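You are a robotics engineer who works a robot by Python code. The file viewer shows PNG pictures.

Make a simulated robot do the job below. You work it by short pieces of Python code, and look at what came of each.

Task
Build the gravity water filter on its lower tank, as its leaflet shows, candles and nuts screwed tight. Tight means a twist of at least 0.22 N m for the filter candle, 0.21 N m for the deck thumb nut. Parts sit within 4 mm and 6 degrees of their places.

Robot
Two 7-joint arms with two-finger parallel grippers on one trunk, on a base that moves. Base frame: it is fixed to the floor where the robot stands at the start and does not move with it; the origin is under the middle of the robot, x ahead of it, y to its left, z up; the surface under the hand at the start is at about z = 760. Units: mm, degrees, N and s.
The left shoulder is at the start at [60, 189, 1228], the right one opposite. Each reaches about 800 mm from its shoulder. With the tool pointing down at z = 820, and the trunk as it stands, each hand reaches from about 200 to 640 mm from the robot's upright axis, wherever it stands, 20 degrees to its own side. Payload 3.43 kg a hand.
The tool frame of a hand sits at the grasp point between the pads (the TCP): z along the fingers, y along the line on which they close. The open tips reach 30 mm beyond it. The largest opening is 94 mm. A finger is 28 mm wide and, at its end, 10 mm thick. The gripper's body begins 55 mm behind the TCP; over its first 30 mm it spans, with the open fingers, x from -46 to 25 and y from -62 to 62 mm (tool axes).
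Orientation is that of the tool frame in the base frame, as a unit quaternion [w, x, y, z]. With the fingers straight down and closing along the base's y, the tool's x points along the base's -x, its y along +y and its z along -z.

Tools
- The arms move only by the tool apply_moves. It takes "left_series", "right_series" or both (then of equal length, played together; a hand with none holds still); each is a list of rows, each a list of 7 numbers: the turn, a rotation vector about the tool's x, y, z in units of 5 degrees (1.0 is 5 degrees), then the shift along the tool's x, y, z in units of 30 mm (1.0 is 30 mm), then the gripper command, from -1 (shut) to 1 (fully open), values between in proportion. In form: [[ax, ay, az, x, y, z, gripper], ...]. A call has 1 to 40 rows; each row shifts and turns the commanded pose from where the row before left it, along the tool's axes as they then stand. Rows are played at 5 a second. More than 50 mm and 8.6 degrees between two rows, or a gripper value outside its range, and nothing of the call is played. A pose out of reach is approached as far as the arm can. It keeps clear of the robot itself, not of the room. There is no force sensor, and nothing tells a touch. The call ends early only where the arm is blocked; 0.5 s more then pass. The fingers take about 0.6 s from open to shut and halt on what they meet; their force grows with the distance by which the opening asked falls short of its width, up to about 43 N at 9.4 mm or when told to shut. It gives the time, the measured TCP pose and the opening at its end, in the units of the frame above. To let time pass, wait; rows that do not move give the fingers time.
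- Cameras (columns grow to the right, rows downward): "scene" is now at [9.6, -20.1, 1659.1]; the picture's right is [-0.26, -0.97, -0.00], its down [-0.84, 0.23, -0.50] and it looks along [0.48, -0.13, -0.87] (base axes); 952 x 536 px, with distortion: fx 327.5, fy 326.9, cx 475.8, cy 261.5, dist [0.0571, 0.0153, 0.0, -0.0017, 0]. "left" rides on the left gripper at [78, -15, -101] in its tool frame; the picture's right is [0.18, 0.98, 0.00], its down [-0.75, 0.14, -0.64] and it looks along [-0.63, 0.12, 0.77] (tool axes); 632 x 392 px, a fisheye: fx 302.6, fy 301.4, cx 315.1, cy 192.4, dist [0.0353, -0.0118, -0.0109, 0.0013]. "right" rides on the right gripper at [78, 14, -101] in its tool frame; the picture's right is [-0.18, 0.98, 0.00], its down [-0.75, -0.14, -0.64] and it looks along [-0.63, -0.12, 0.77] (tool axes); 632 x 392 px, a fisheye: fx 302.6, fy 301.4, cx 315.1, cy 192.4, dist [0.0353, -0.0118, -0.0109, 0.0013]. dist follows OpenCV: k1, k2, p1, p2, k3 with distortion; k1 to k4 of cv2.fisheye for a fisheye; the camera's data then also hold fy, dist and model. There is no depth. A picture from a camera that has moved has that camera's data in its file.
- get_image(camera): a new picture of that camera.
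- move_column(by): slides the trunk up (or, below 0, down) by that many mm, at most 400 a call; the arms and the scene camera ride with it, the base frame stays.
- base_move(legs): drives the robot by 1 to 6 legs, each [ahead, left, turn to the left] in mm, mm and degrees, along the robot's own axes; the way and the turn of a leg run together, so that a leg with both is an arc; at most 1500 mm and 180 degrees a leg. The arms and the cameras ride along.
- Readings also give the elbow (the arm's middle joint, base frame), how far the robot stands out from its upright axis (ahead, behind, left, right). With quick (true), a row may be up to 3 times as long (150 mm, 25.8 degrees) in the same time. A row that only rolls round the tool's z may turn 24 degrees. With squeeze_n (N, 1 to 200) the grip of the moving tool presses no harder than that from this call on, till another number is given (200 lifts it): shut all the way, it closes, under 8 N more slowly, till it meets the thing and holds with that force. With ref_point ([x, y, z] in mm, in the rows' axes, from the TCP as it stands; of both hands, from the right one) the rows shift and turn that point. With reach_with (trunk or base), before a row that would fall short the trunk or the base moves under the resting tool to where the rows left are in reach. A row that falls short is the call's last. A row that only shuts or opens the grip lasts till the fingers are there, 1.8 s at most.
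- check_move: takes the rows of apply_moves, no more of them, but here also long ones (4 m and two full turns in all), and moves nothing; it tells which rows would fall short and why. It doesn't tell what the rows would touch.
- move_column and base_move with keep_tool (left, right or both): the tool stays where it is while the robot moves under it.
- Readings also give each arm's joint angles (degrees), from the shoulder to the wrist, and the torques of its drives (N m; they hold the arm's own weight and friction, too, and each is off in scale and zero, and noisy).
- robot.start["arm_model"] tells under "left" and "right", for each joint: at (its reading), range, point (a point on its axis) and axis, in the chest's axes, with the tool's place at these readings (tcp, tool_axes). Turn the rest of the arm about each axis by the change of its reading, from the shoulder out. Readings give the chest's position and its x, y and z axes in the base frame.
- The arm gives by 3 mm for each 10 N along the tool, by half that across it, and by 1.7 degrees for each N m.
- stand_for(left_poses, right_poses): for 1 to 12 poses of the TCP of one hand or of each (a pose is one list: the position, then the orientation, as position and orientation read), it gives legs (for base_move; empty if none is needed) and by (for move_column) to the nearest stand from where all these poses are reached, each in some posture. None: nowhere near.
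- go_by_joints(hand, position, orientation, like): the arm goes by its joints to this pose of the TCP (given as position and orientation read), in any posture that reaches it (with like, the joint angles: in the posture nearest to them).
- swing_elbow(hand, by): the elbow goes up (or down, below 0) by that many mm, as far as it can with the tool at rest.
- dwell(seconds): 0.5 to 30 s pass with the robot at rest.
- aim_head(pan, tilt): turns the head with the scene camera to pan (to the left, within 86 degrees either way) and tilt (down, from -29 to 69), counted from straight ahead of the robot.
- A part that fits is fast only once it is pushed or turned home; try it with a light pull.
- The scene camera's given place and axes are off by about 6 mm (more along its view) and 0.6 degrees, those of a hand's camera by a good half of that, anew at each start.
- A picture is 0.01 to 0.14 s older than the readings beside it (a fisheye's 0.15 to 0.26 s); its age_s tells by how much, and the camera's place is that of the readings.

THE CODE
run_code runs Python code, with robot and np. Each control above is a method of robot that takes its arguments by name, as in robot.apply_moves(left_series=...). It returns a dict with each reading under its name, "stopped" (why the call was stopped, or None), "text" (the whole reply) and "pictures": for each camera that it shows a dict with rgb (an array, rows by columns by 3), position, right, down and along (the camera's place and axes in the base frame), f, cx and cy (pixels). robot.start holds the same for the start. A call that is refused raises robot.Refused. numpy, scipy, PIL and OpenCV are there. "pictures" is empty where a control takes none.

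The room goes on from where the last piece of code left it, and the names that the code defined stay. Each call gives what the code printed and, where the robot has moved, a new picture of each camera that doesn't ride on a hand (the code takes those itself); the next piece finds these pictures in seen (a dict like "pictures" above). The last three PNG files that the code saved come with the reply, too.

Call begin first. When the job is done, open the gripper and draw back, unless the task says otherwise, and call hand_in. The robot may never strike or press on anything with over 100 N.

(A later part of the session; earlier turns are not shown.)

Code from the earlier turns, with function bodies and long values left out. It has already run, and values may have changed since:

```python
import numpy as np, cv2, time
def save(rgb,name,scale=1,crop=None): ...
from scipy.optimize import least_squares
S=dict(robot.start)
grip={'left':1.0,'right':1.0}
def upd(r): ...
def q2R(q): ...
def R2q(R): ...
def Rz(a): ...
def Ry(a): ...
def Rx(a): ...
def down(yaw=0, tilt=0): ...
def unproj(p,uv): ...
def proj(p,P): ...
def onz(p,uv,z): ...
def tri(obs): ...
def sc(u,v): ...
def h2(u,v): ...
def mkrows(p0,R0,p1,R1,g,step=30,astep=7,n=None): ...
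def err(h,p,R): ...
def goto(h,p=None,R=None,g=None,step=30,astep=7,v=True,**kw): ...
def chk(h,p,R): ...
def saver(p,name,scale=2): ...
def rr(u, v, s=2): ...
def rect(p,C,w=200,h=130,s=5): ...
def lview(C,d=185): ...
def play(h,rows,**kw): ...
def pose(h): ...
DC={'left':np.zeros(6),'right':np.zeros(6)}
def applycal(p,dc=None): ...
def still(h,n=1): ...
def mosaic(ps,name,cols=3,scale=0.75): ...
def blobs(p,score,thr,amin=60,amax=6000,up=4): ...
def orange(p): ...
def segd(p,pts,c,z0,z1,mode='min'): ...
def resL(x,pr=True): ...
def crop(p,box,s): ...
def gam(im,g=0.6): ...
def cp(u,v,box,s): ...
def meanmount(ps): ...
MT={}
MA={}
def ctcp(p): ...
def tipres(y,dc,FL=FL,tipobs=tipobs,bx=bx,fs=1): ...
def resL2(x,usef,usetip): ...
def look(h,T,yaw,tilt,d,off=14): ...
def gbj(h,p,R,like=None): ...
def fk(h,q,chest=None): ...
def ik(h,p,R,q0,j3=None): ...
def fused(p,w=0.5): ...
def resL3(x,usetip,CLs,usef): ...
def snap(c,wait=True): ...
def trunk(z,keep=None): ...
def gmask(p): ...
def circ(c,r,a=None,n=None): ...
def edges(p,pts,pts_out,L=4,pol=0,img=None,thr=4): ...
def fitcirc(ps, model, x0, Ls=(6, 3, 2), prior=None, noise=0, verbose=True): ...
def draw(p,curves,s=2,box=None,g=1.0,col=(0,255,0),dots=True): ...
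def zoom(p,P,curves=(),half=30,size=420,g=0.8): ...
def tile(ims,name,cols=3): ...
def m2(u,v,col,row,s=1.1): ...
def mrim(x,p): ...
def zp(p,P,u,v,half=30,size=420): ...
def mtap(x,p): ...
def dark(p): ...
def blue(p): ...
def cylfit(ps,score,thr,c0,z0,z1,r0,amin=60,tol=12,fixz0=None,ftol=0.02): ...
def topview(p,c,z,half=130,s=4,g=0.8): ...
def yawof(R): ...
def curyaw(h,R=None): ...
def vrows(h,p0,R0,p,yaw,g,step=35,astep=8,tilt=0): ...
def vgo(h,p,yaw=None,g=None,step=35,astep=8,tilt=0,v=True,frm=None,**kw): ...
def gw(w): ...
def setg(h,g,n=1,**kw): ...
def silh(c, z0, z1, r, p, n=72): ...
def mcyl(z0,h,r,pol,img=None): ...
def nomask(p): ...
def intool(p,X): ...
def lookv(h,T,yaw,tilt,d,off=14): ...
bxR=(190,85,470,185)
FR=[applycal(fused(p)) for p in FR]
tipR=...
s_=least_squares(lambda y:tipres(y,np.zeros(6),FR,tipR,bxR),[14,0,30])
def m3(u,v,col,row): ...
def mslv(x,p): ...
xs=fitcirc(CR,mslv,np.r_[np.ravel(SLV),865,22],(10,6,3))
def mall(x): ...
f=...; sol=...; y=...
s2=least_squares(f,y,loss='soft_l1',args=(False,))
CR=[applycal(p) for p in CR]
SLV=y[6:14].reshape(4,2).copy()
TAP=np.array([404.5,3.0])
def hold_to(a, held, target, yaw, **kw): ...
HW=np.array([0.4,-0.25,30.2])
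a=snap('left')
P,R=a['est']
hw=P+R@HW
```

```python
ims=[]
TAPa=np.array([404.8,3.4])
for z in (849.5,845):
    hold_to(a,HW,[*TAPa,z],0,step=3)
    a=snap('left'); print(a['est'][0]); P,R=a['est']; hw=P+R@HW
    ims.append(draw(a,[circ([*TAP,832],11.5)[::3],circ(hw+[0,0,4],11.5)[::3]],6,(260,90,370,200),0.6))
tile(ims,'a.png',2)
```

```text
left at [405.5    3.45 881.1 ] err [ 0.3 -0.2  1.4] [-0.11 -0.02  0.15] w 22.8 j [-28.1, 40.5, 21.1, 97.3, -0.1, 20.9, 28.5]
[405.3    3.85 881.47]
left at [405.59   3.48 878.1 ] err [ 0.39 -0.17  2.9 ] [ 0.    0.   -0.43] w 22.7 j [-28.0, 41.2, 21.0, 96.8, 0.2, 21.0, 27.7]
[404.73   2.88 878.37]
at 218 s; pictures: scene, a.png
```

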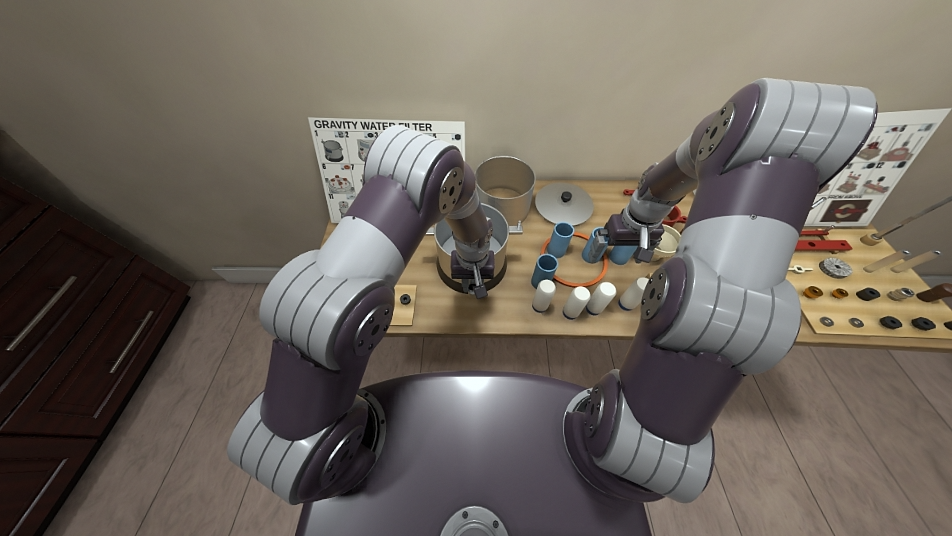

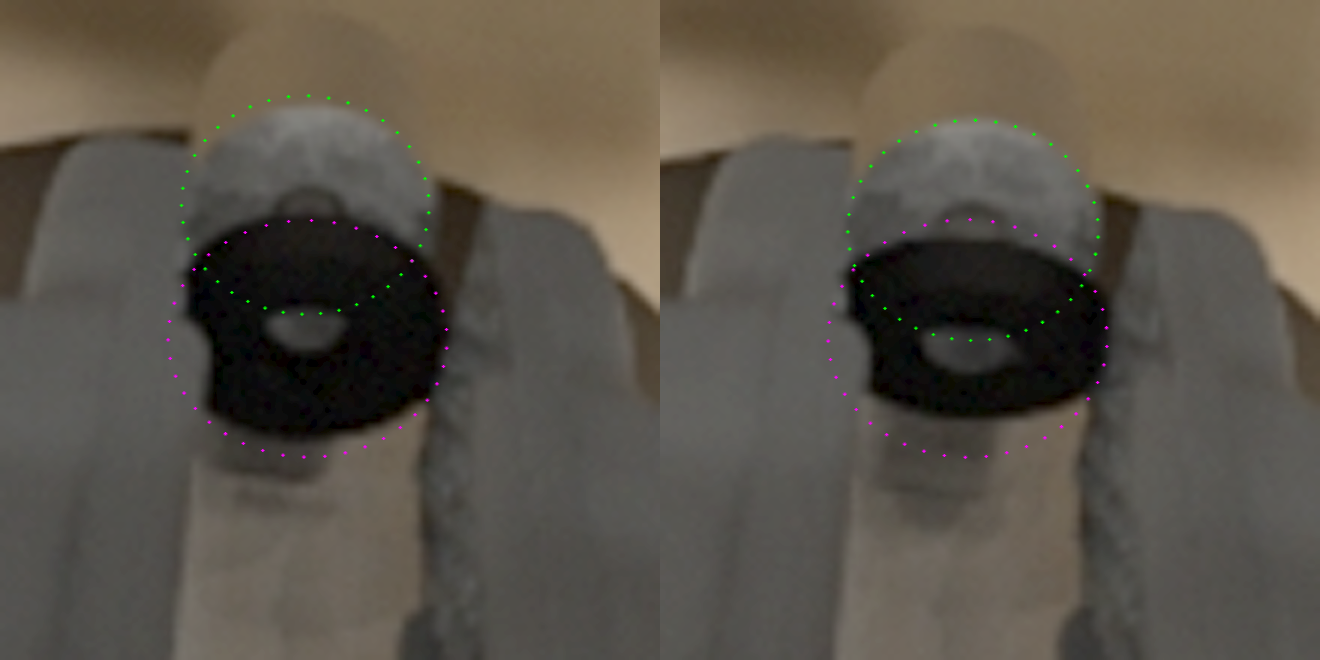

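```python
ps=[snap('left',False) for i in range(6)]
def avg(ps):
    q=dict(ps[-1]); q['rgb']=np.mean([p['rgb'].astype(float) for p in ps],0); return q
a=avg(ps); print(a['est'][0],S['left_joint torques'])
def enh(p,box,s,lo=0,hi=90,g=0.6):
    im=cv2.resize(p['rgb'][box[1]:box[3],box[0]:box[2]].astype(np.float32),None,fx=s,fy=s,interpolation=cv2.INTER_CUBIC)
    return (255*np.clip((im-lo)/(hi-lo),0,1)**g).astype(np.uint8)
save(enh(a,(275,95,350,175),13,0,70),'a.png')
```

```text
[404.73   2.88 878.37] [-0.35, -9.44, -6.03, -0.34, -0.04, -0.91, 0.21]
at 218 s; pictures: a.png
```

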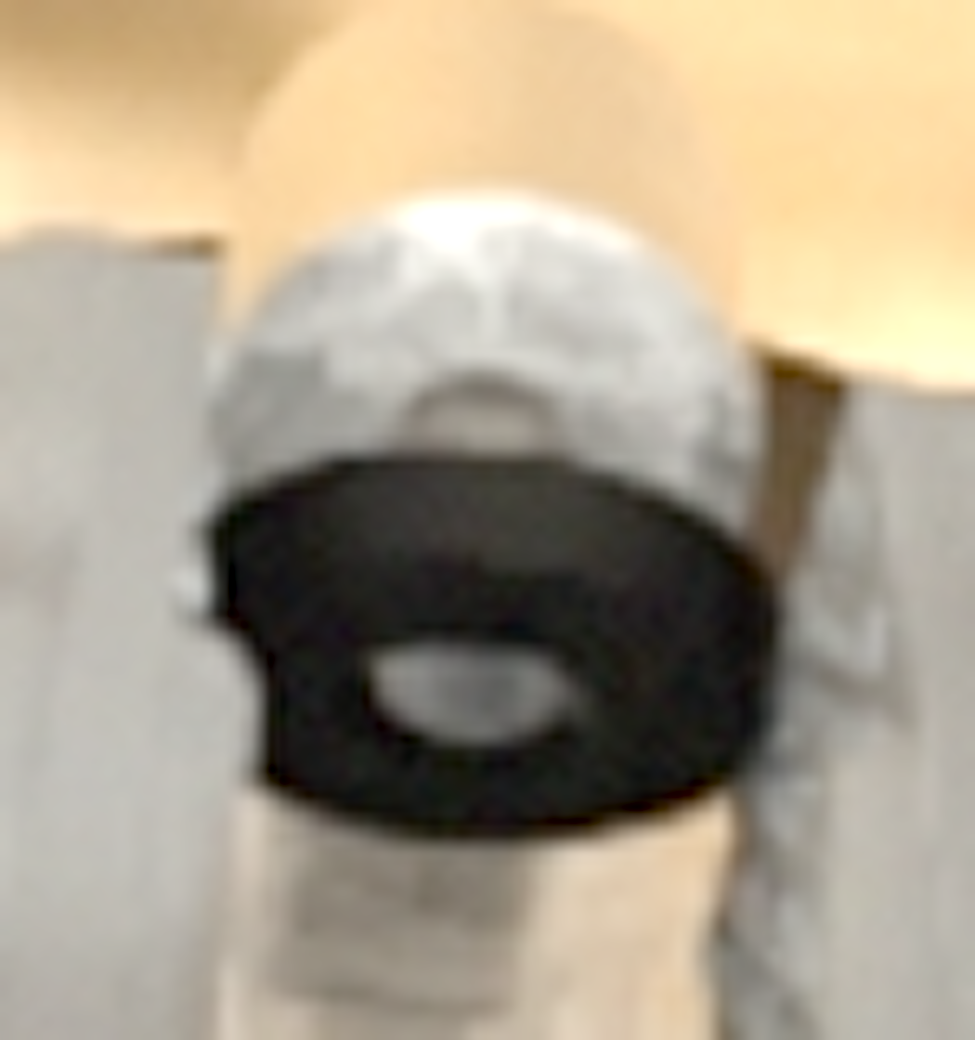

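```python
def nudge(h,d,dyaw=0,g=None,n=1,**kw):
    R=pose(h)[1]; v=R.T@np.array(d,float)/30/n; rv=R.T@np.array([0,0,dyaw])/5/n
    return play(h,[[*map(float,rv),*map(float,v),grip[h] if g is None else g]]*n,**kw)
def snapn(h,n=4):
    return avg([snap(h,i==0) for i in range(n)])
nudge('left',[-1.3,0,0]); b=snapn('left'); print(b['est'][0],S['left_joint torques'])
save(np.hstack([enh(p,(275,95,350,175),9,0,70) for p in (a,b)]),'a.png')
```

```text
[404.36   3.05 878.  ] [-0.89, -9.59, -5.45, 0.37, 0.03, -0.55, 0.19]
at 219 s; pictures: scene, a.png
```

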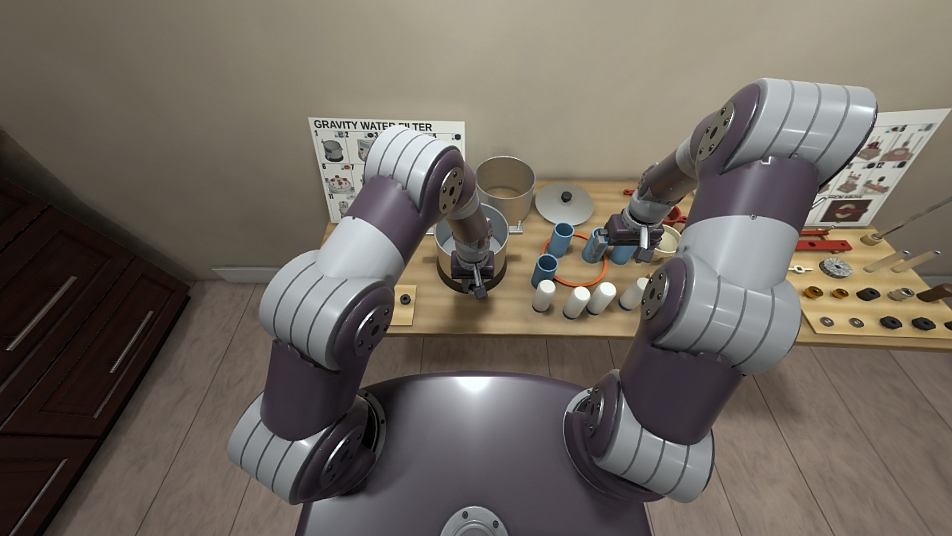

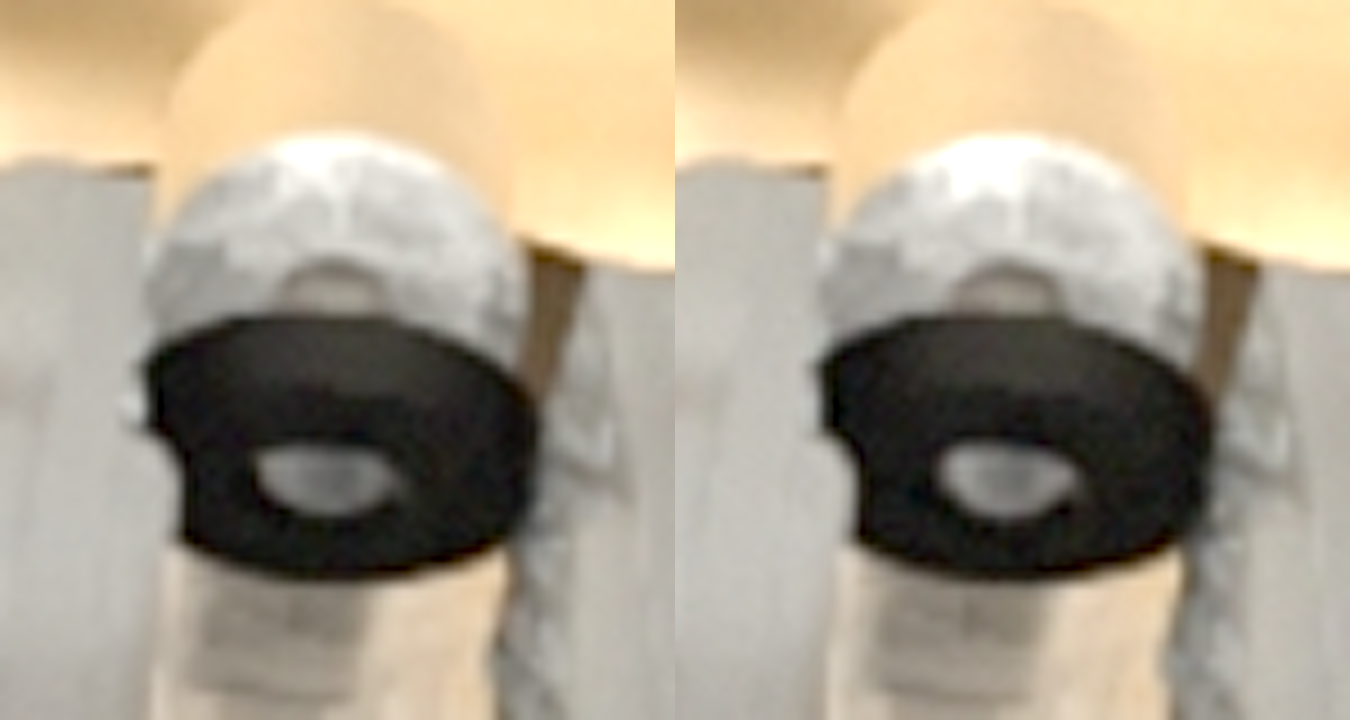

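```python
nudge('left',[-0.5,0,3.6],n=2); c=snapn('left'); print(c['est'][0],S['left_joint torques'])
save(np.hstack([enh(p,(275,95,350,175),9,0,70) for p in (b,c)]),'a.png')
```

```text
[404.3    3.35 877.81] [-1.48, -13.15, -7.01, 0.83, 0.19, 0.31, 0.25]
at 220 s; pictures: scene, a.png
```

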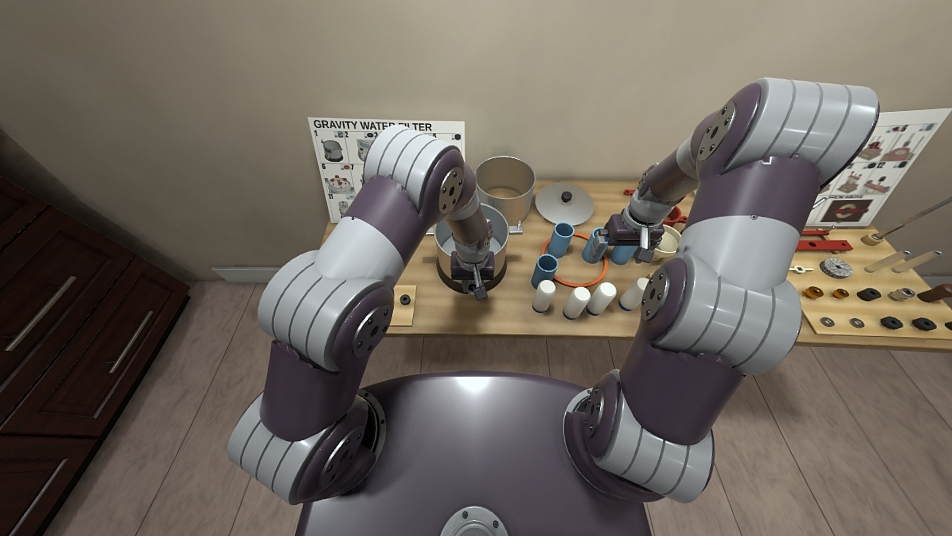

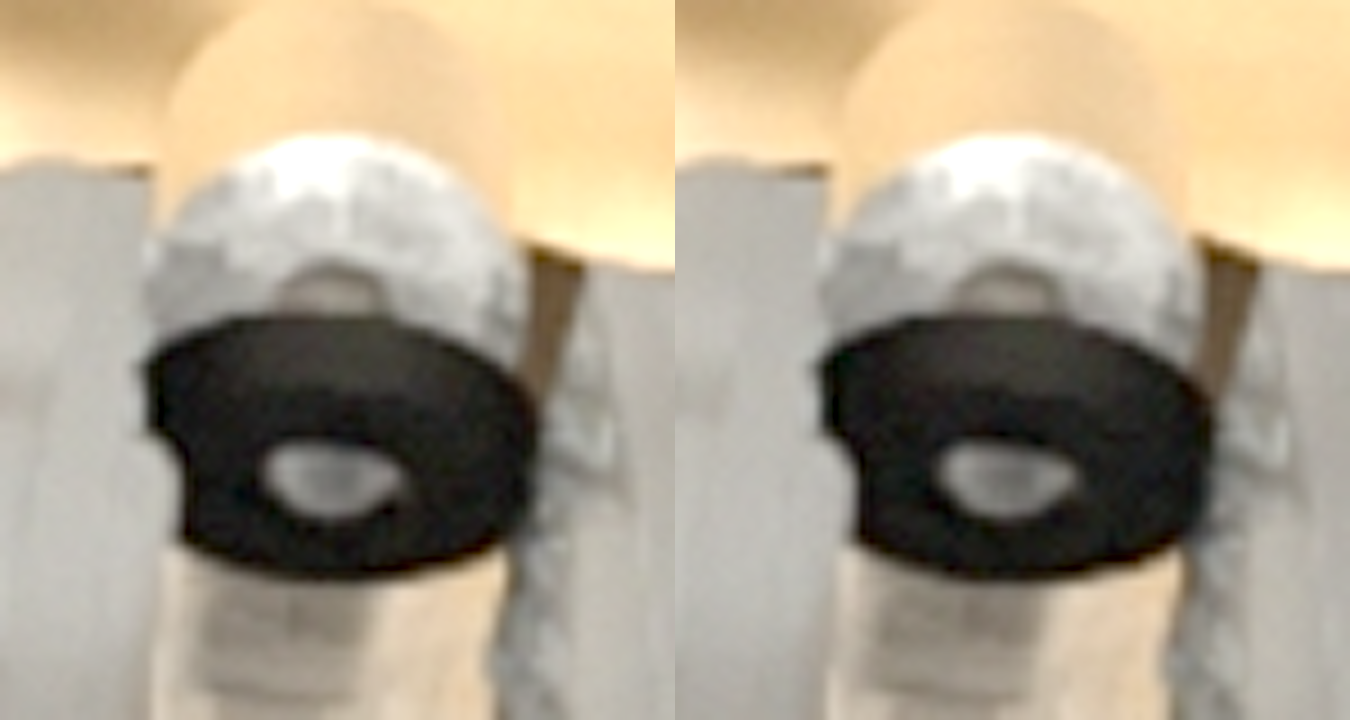

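```python
nudge('left',[0.5,0,0],n=2,squeeze_n=4); d=snapn('left'); print(d['est'][0],S['left_joint torques'],S['left_gripper_width'])
save(np.hstack([enh(p,(275,95,350,175),9,0,70) for p in (c,d)]),'a.png')
```

```text
[404.38   2.62 878.37] [-1.61, -12.8, -7.13, 0.72, 0.19, 0.28, 0.18] 22.7
at 221 s; pictures: scene, a.png
```

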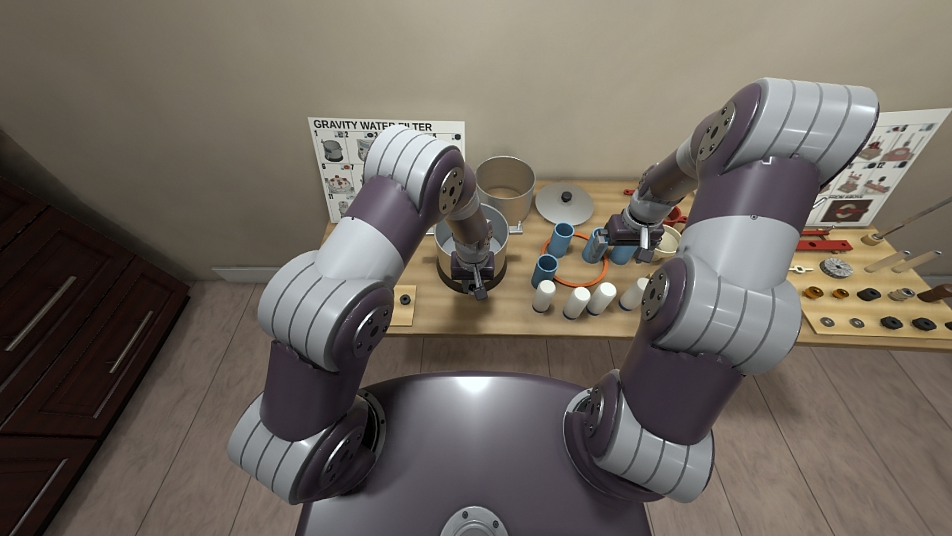

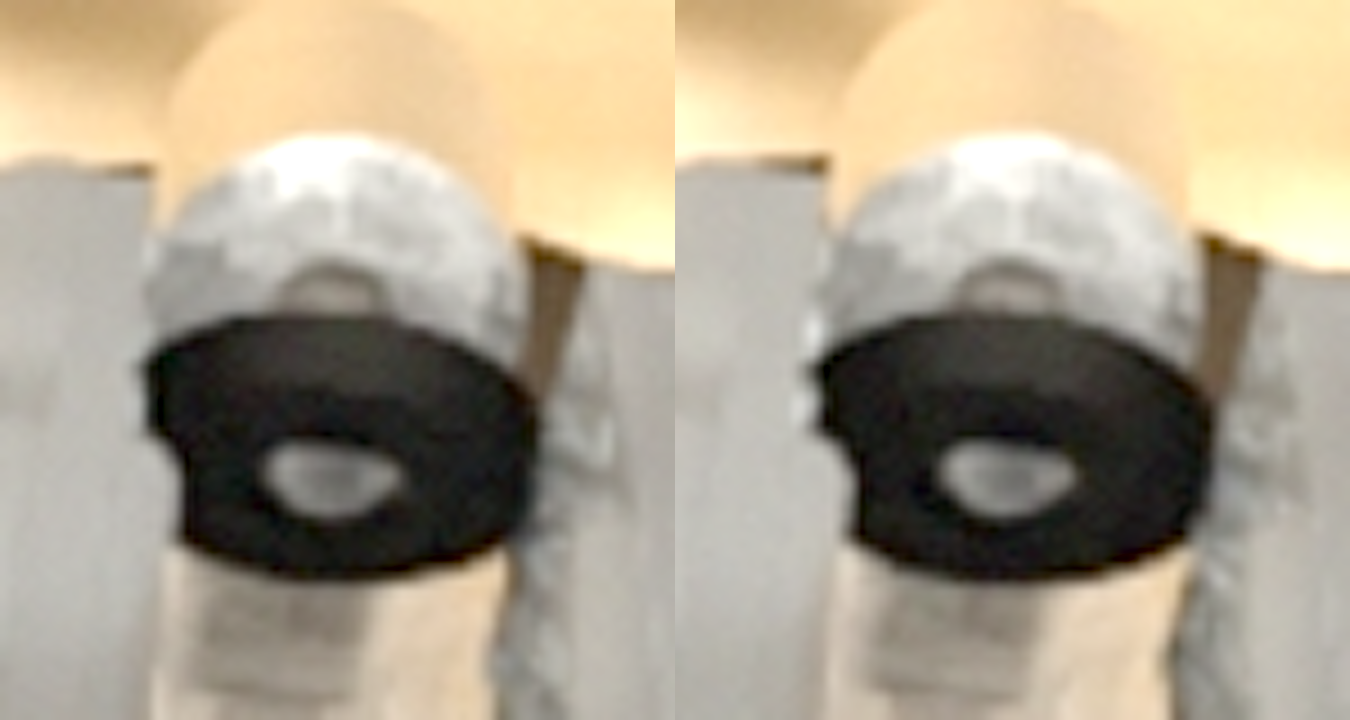

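```python
nudge('left',[0.8,0,0.8],n=1)
setg('left',gw(27),n=2); d=snapn('left'); print(d['est'][0],S['left_joint torques'],S['left_gripper_width'])
save(np.hstack([enh(p,(275,95,350,175),9,0,90) for p in (c,d)]),'a.png')
```

```text
[403.57   3.66 876.91] [-1.21, -15.22, -8.87, -0.38, 0.1, -0.05, 0.18] 27.0
at 222 s; pictures: scene, a.png
```

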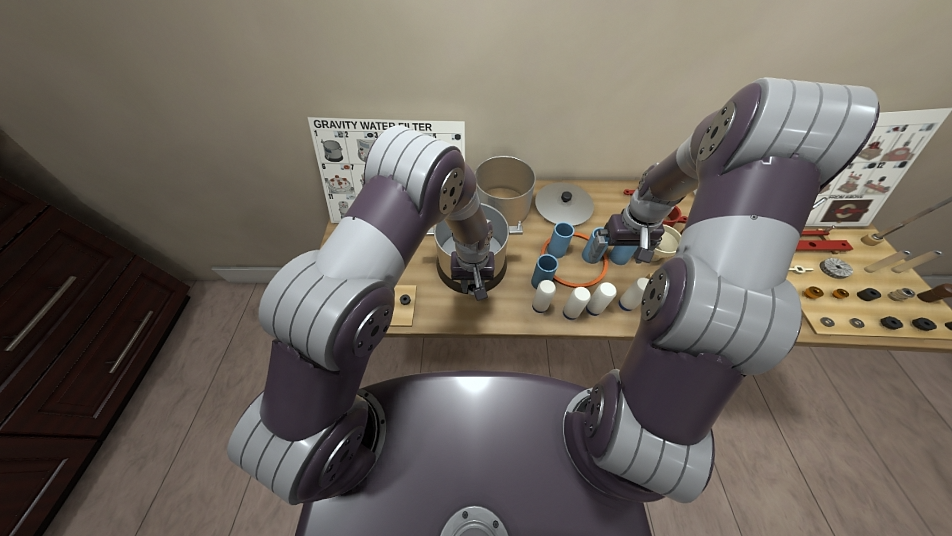

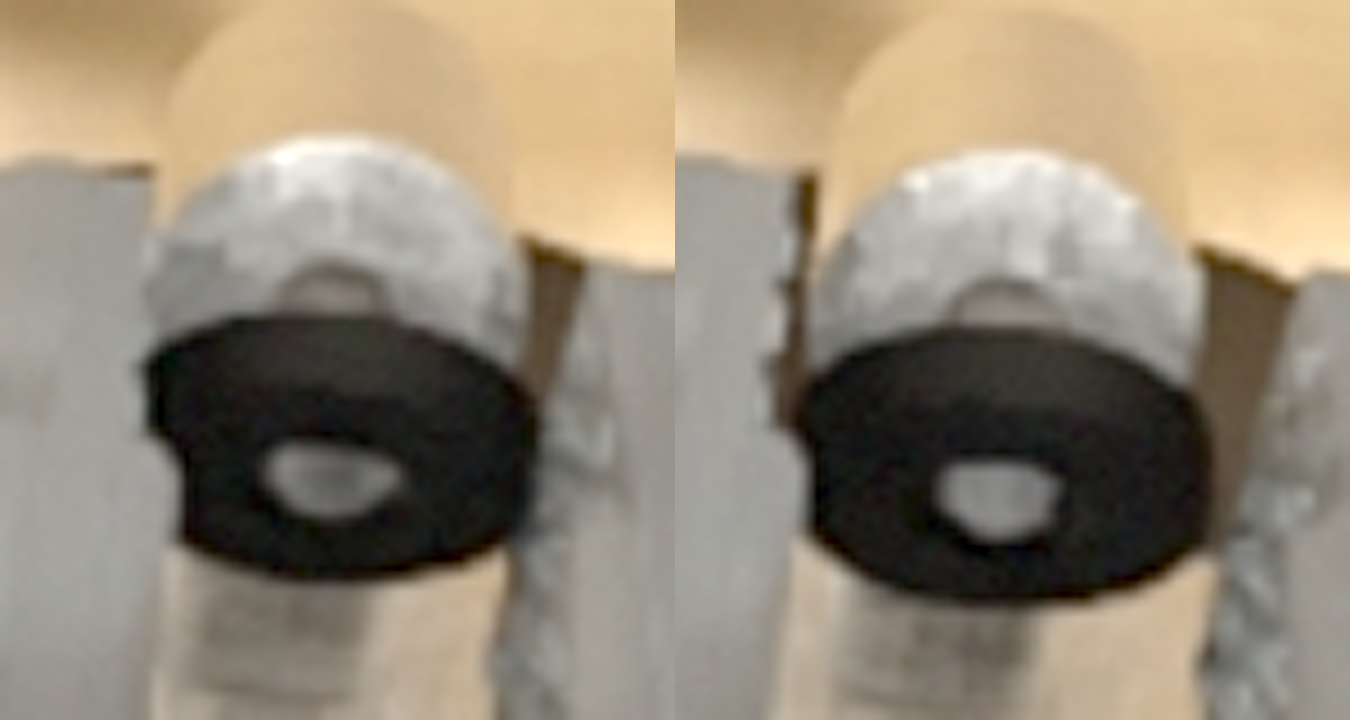

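```python
setg('left',gw(50)); nudge('left',[0,0,35],n=3)
a1=snapn('left')
vgo('left',[372,60,915],-70,g=1); a2=snapn('left')
vgo('left',[372,90,885],-90,g=1,tilt=15); a3=snapn('left')
Z=[404.3,3,845]
def zoomf(p,P,curves=(),half=30,size=420,g=0.7):
    q=dict(p); q['rgb']=np.clip(p['rgb'],0,255).astype(np.uint8); return zoom(q,P,curves,half,size,g)
tile([zoomf(p,Z,half=35,size=650) for p in (a1,a2,a3)],'a.png',2)
```

```text
left at [371.16  60.53 916.6 ] err [-0.84  0.53  1.6 ] [ 0.    0.   -0.62] w 93.9 j [-22.2, 27.7, 24.9, 110.2, -0.1, 17.1, -48.1]
left at [371.29  90.89 886.3 ] err [-0.71  0.89  1.3 ] [-0.39  0.15  0.19] w 93.9 j [-7.7, 16.0, 54.4, 93.6, 48.6, 20.5, -128.3]
at 229 s; pictures: scene, a.png
```

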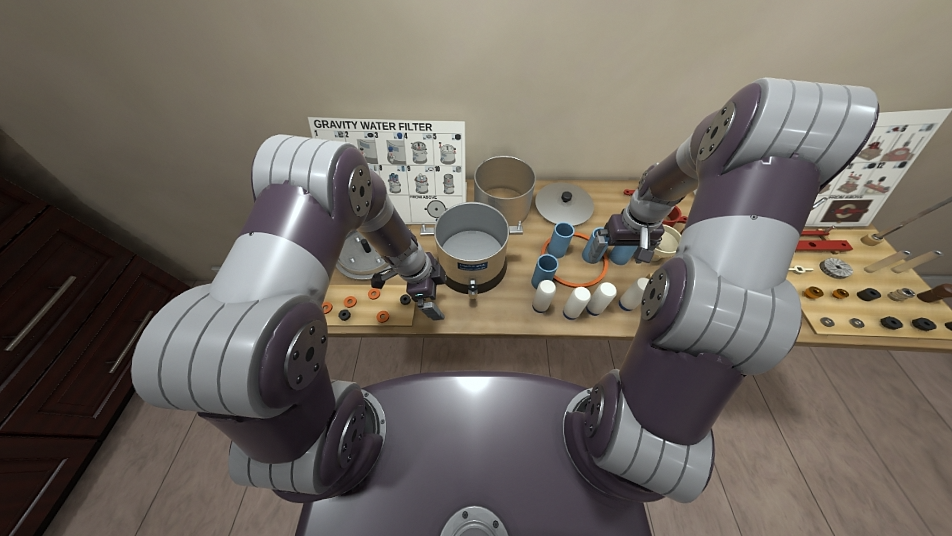

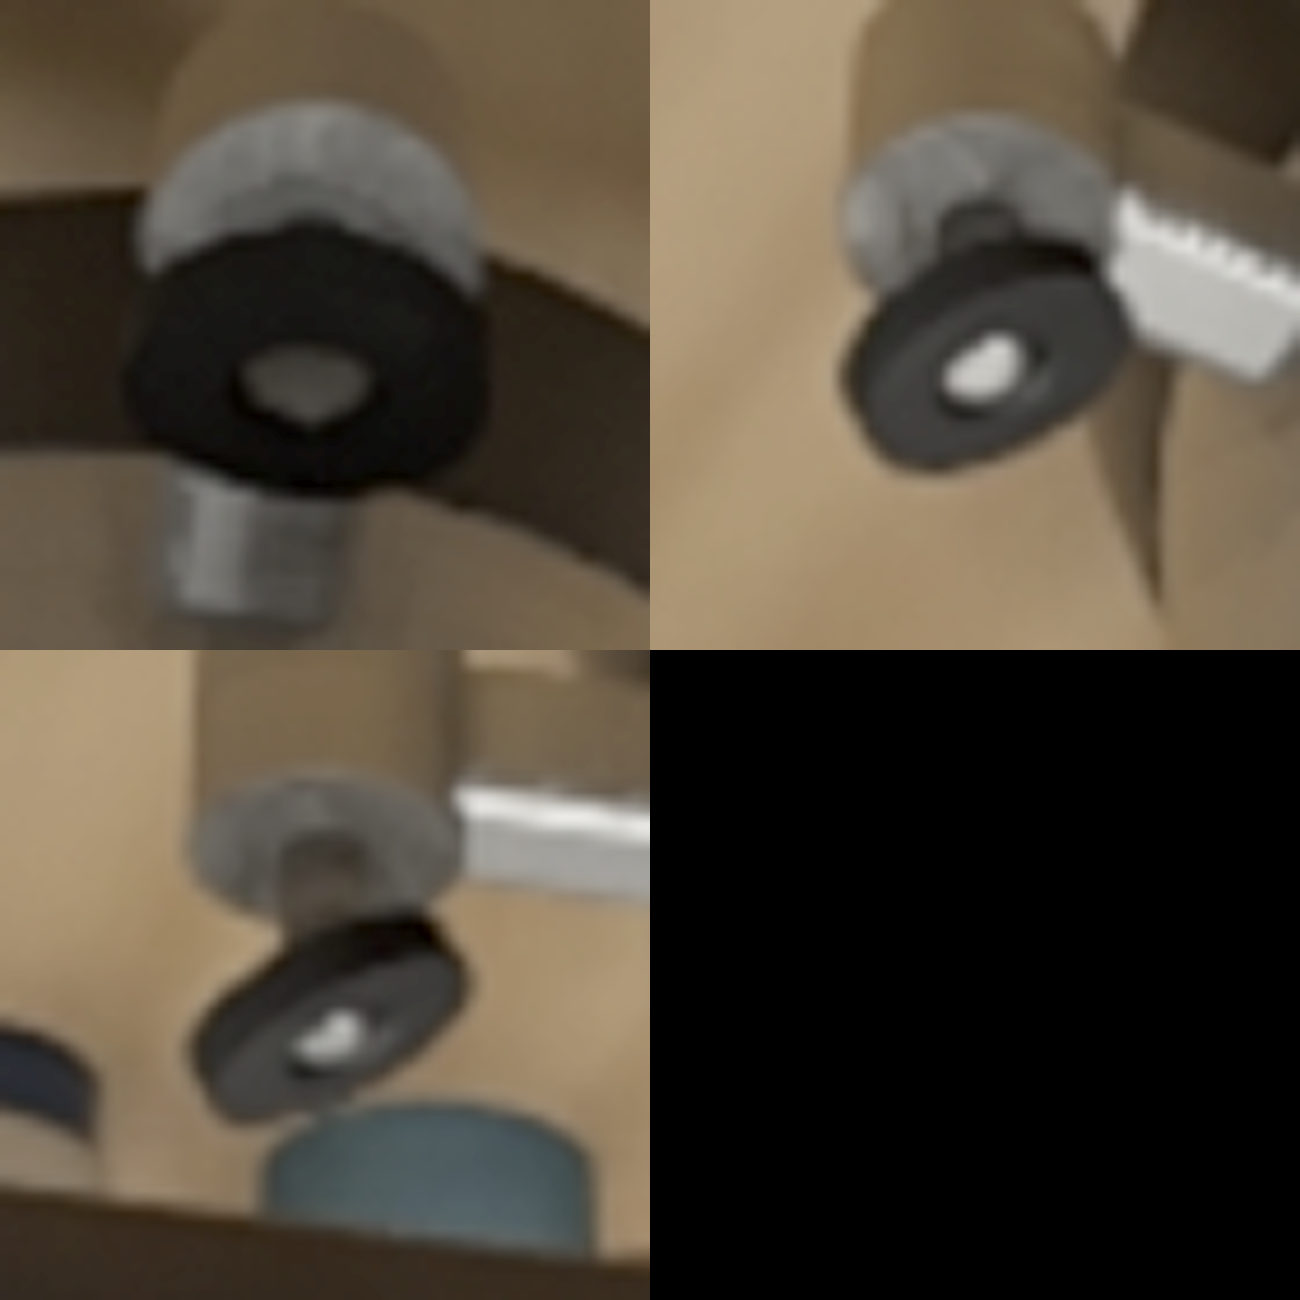

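```python
print(tri([(a1,zp(a1,Z,308,380,35,650)),(a2,zp(a2,Z,985,368,35,650)),(a3,zp(a3,Z,328,1038,35,650))]))
print(tri([(a1,zp(a1,Z,311,250,35,650)),(a2,zp(a2,Z,980,218,35,650)),(a3,zp(a3,Z,326,853,35,650))]))
vgo('left',[372,60,915],-60,g=-1,squeeze_n=15)
vgo('left',[384.5,3,905],0)
a=snap('left')
vgo('left',[384.5,3,890],0,frm=a['est'],step=8)
a=snapn('left'); print(a['est'][0])
save(enh(a,(250,90,380,210),8,0,140),'a.png')
```

```text
(array([405.  ,   2.4 , 849.88]), [1.376963111841135, 1.2871212902407505, 1.2572839518770556])
(array([404.21,   2.35, 831.42]), [1.0697927516410797, 1.6989560911761055, 1.1888477273274585])
left at [371.39  59.66 914.5 ] err [-0.61 -0.34 -0.5 ] [ 0.29 -0.22 -0.24] w 72.6 j [-22.5, 33.3, 15.8, 115.7, -1.1, 14.9, -36.4]
left at [386.85   3.47 905.3 ] err [2.35 0.47 0.3 ] [-0.18  0.32  0.15] w 36.9 j [-29.4, 38.7, 14.4, 106.7, 0.6, 20.2, 29.3]
left at [384.97   3.06 890.2 ] err [0.47 0.06 0.2 ] [-0.11 -0.02 -0.2 ] w 12.5 j [-29.6, 40.5, 15.5, 106.1, 0.1, 17.6, 29.5]
[383.65   2.92 890.22]
at 235 s; pictures: scene, a.png
```

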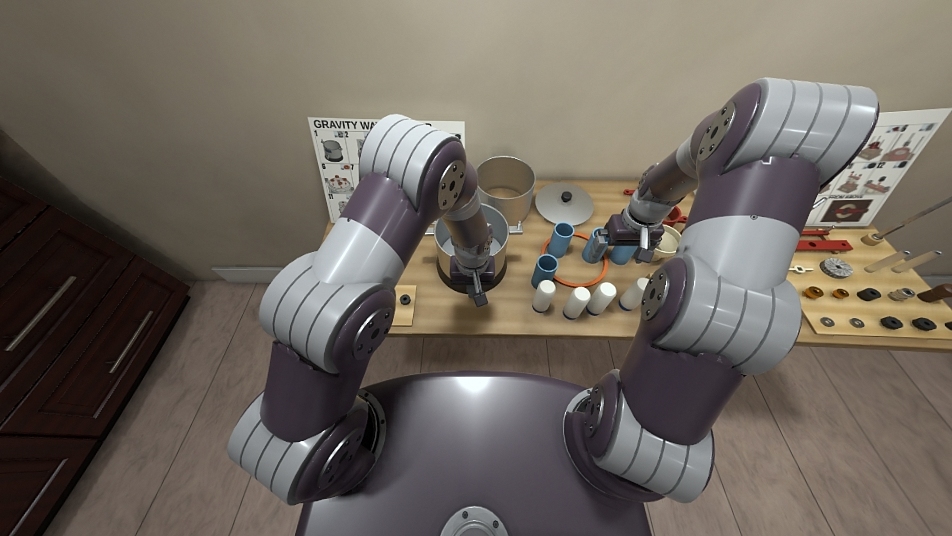

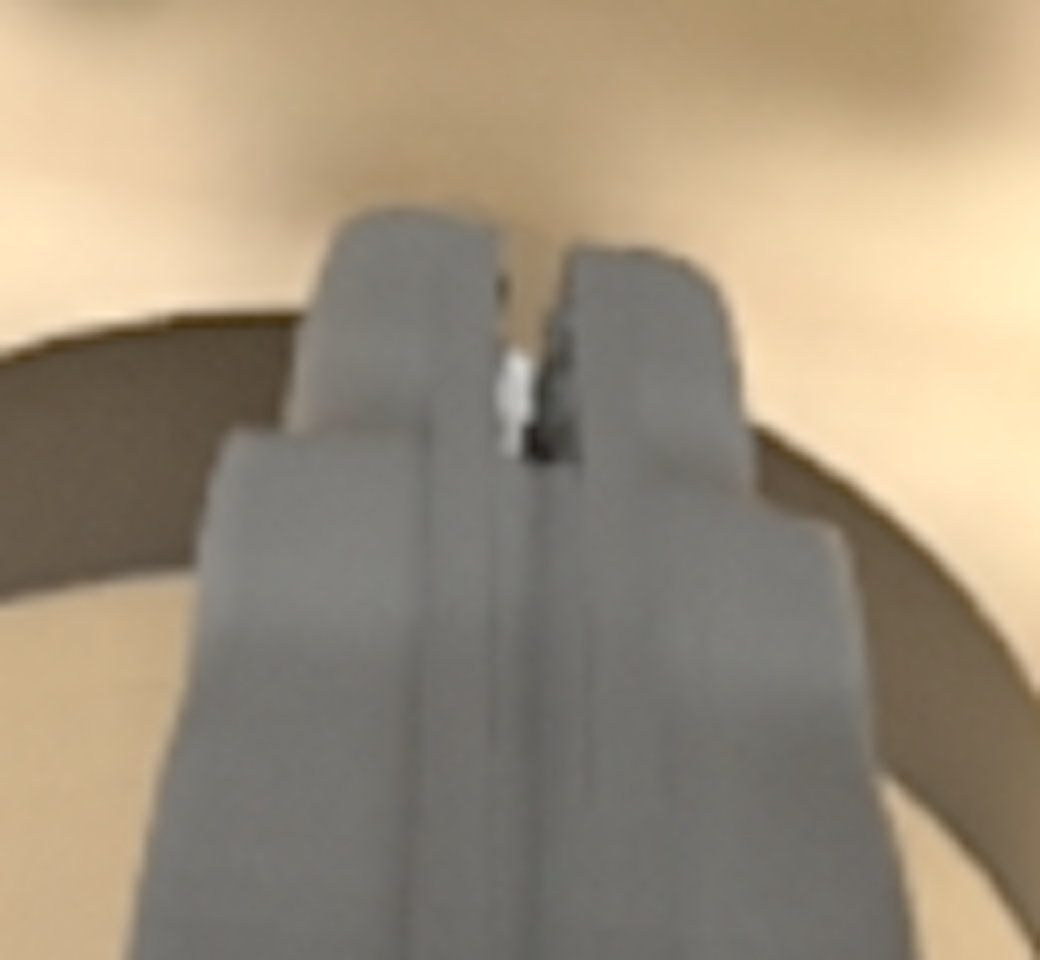

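```python
print(setg('left',-1)); print(S['left_joint torques'])
for i in range(4):
    nudge('left',[0.15,0,-2],n=2); print(pose('left')[0],S['left_joint torques'])
nudge('left',[0,0,25],n=3)
setg('left',gw(60)); a=snapn('left')
save(enh(a,(250,70,380,190),8,0,140),'a.png')
```

```text
0.1
[-1.05, -14.37, -8.38, -0.47, 0.12, -0.06, 0.17]
[384.98   3.6  888.5 ] [-0.23, -14.38, -8.22, -0.66, 0.02, -0.15, 0.15]
[384.02   3.88 885.  ] [-1.12, -14.69, -8.38, -0.49, 0.08, -0.1, 0.25]
[385.23   1.56 883.4 ] [-1.13, -15.23, -8.42, 0.04, 0.11, -0.09, 0.19]
[385.4    3.34 880.4 ] [-1.18, -14.89, -8.27, -0.45, 0.1, -0.13, 0.19]
at 240 s; pictures: scene, a.png
```

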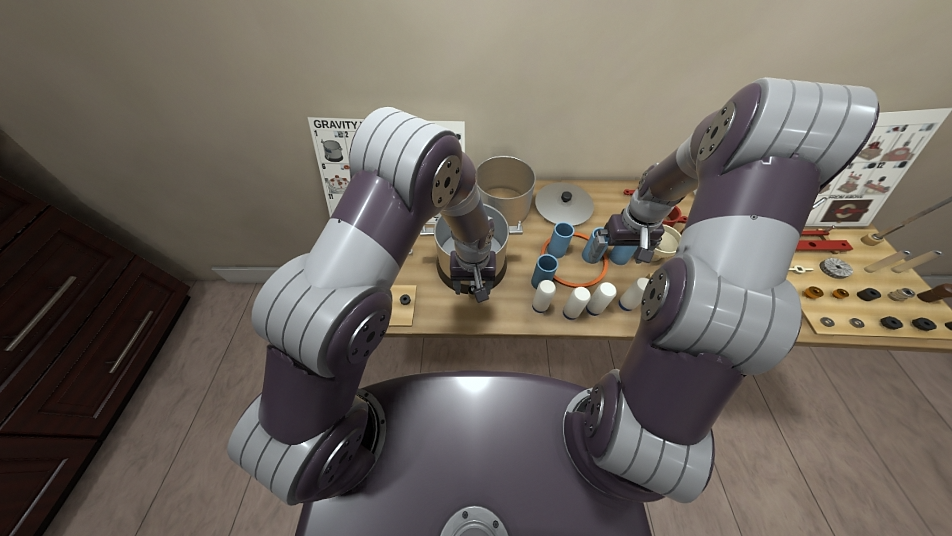

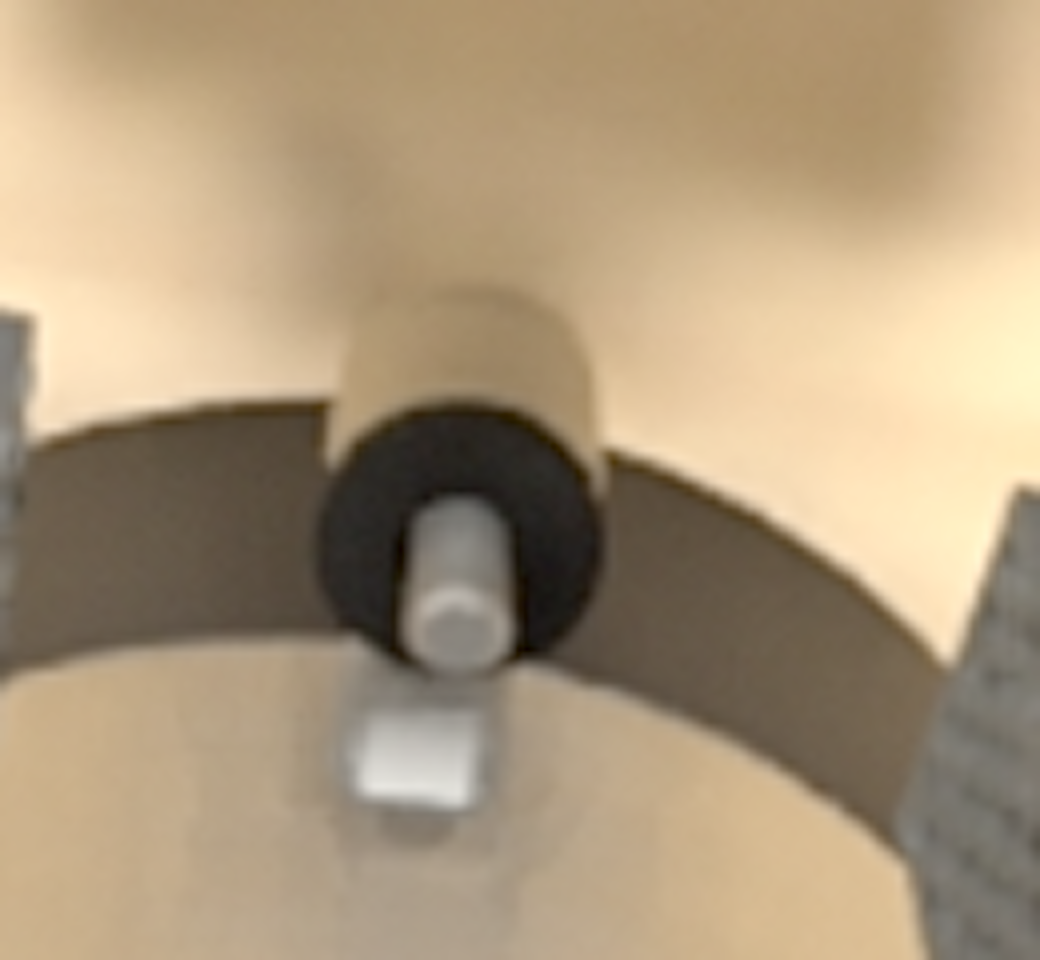

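```python
TP2=[a]
for p,yaw in [([400,3,900],0),([380,-10,905],45),([372,-30,915],80),([375,30,905],-45),([372,50,910],-80),([390,3,930],0),([395,5,890],0)]:
    vgo('left',p,yaw,g=gw(70),v=False); TP2.append(snapn('left',3))
tile([zoomf(p,[404.3,2.5,842],[circ([404.3,2.4,850],3)[::8],circ([404.3,2.4,836],11.5)[::4]],half=30,size=450) for p in TP2],'a.png',3)
```

```text
at 256 s; pictures: scene, a.png
```

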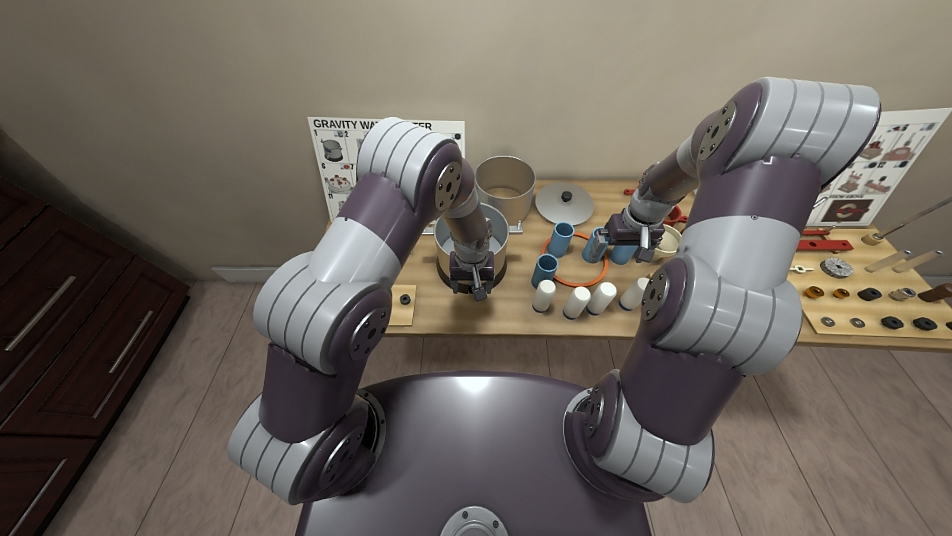

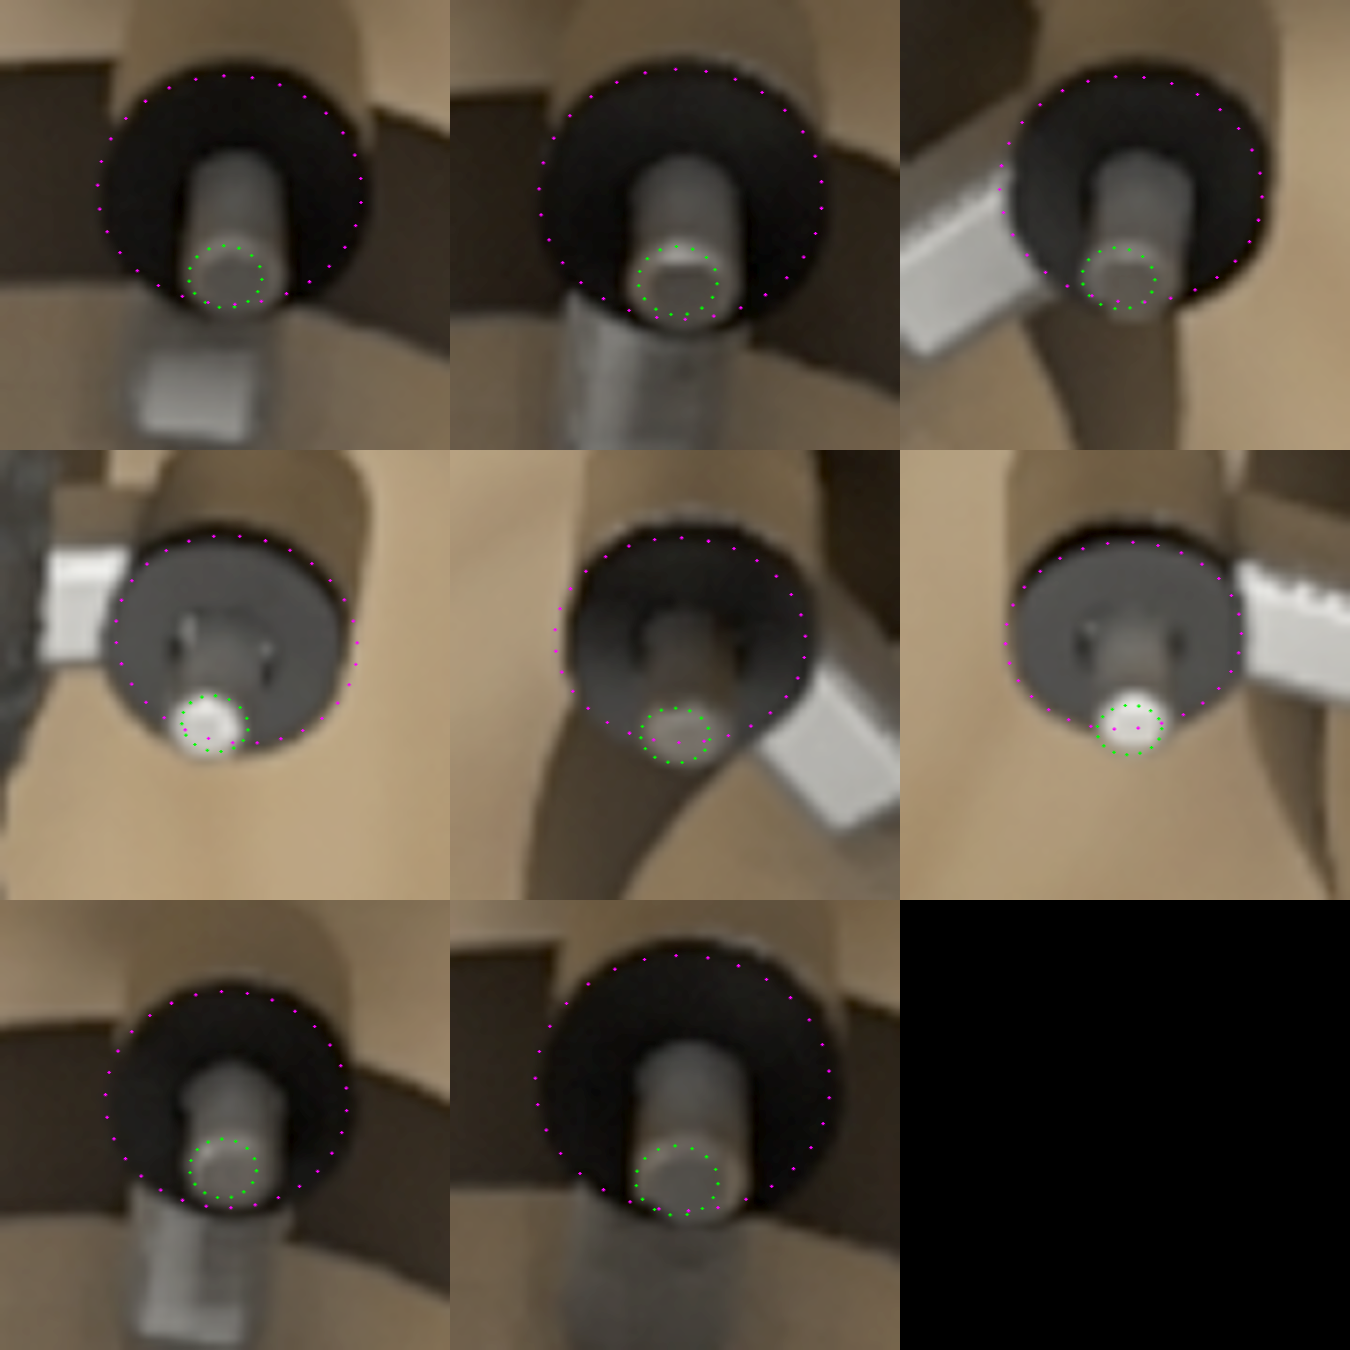

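```python
Z=[404.3,2.5,842]
ob=[(p,zp(p,Z,*uv,30,450)) for p,uv in zip(TP2,[(232,282),(684,288),(1129,281),(206,727),(682,738),(1133,723),(229,1173),(687,1185)])]
ST,e=tri(ob); print(ST,np.round(e,2))
for p,uv in ob: print(onz(p,uv,ST[2])-ST)
# follow test using image registration of the tap
def shift(p,q,P,half=22):
    u=np.round(proj(p,P)[0]).astype(int); A=p['rgb'].mean(2).astype(np.float32); B=q['rgb'].mean(2).astype(np.float32)
    T=A[u[1]-half:u[1]+half,u[0]-half:u[0]+half]; M=np.array([[1,0,u[0]-half],[0,1,u[1]-half]],np.float32)
    cc,M=cv2.findTransformECC(T,B,M,cv2.MOTION_TRANSLATION,(3,100,1e-6),None,1)
    return M[:,2]-(u-half)
a=snapn('left',2); P0_=np.array([404.3,2.8,838]); u0=proj(a,P0_)[0]
for d in [(0,0,0),(0,0,0),(0.3,0,0),(0.3,0,0),(-0.6,0,0),(0,0.3,0),(0,0.3,0),(0,-0.6,0),(1,1,0),(-1,-1,0)]:
    nudge('left',d); b=snapn('left',2); s=shift(a,b,P0_)
    print(d,'visual',(P0_-onz(a,u0+s,838))[:2],'est',b['est'][0]-a['est'][0])
```

```text
[404.62   3.05 849.94] [0.18 0.41 1.37 0.78 0.56 0.38 0.12 0.33]
[0.13 0.01 0.  ]
[ 0.26 -0.03  0.  ]
[-0.89  0.11  0.  ]
[ 0.48 -0.23  0.  ]
[ 0.31 -0.34  0.  ]
[-0.26  0.18  0.  ]
[ 0.09 -0.    0.  ]
[-0.05  0.17  0.  ]
(0, 0, 0) visual [0.01 0.01] est [-0.05 -0.02 -0.  ]
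(0, 0, 0) visual [0.04 0.09] est [-0.05 -0.02  0.  ]
(0.3, 0, 0) visual [ 0.06 -0.89] est [ 0.37 -1.1   0.72]
(0.3, 0, 0) visual [ 0.06 -0.85] est [ 0.37 -1.1   0.72]
(-0.6, 0, 0) visual [ 0.1  -0.88] est [ 0.37 -1.1   0.72]
(0, 0.3, 0) visual [ 0.08 -0.87] est [ 0.37 -1.1   0.72]
(0, 0.3, 0) visual [0.13 0.28] est [ 0.34 -0.45 -0.11]
(0, -0.6, 0) visual [-0.5  -0.49] est [ 0.46 -1.74 -0.72]
(1, 1, 0) visual [0.12 0.37] est [ 0.6  -0.55  0.37]
(-1, -1, 0) visual [ 0.15 -0.49] est [-0.28 -0.8   1.48]
at 265 s; pictures: scene
```

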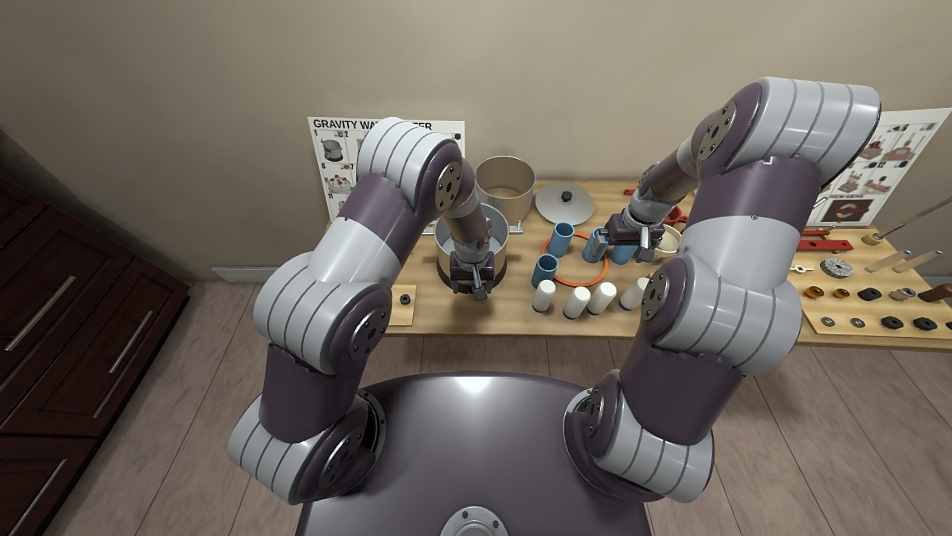

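```python
vgo('left',[390,30,930],0,g=gw(45),squeeze_n=200,v=False)
vgo('left',[420,300,900],-30,v=False)
vgo('left',[431.3,416,845],-30)
a=snapn('left',2); print(a['est'][0])
def poly(c,r,n,ph,m=6,lo=0.2):
    A=np.radians(ph)+np.arange(n+1)*2*np.pi/n; V=np.c_[np.cos(A),np.sin(A),0*A]*r/np.cos(np.pi/n)
    t=np.linspace(lo,1-lo,m)
    return np.array(c,float)+np.concatenate([V[i]+(V[i+1]-V[i])*t[:,None] for i in range(n)])
def u8(p):
    q=dict(p); q['rgb']=np.clip(p['rgb'],0,255).astype(np.uint8); return q
tv=topview(u8(a),[431.3,416],792,25,16); 
for k in range(-20,21,5):
    cv2.line(tv,(400+16*k,0),(400+16*k,12),(0,255,0),1);cv2.line(tv,(0,400+16*k),(12,400+16*k),(0,255,0),1)
cv2.drawMarker(tv,(400,400),(0,255,0))
save(tv,'a.png'); save(draw(u8(a),[],3,(150,0,480,230),0.8),'b.png')
```

```text
left at [431.41 415.07 846.5 ] err [ 0.11 -0.93  1.5 ] [ 0.11 -0.01 -0.34] w 45.4 j [31.7, 51.7, 17.7, 85.2, -0.1, 25.3, -61.7]
[431.43 414.86 846.6 ]
at 271 s; pictures: scene, a.png, b.png
```

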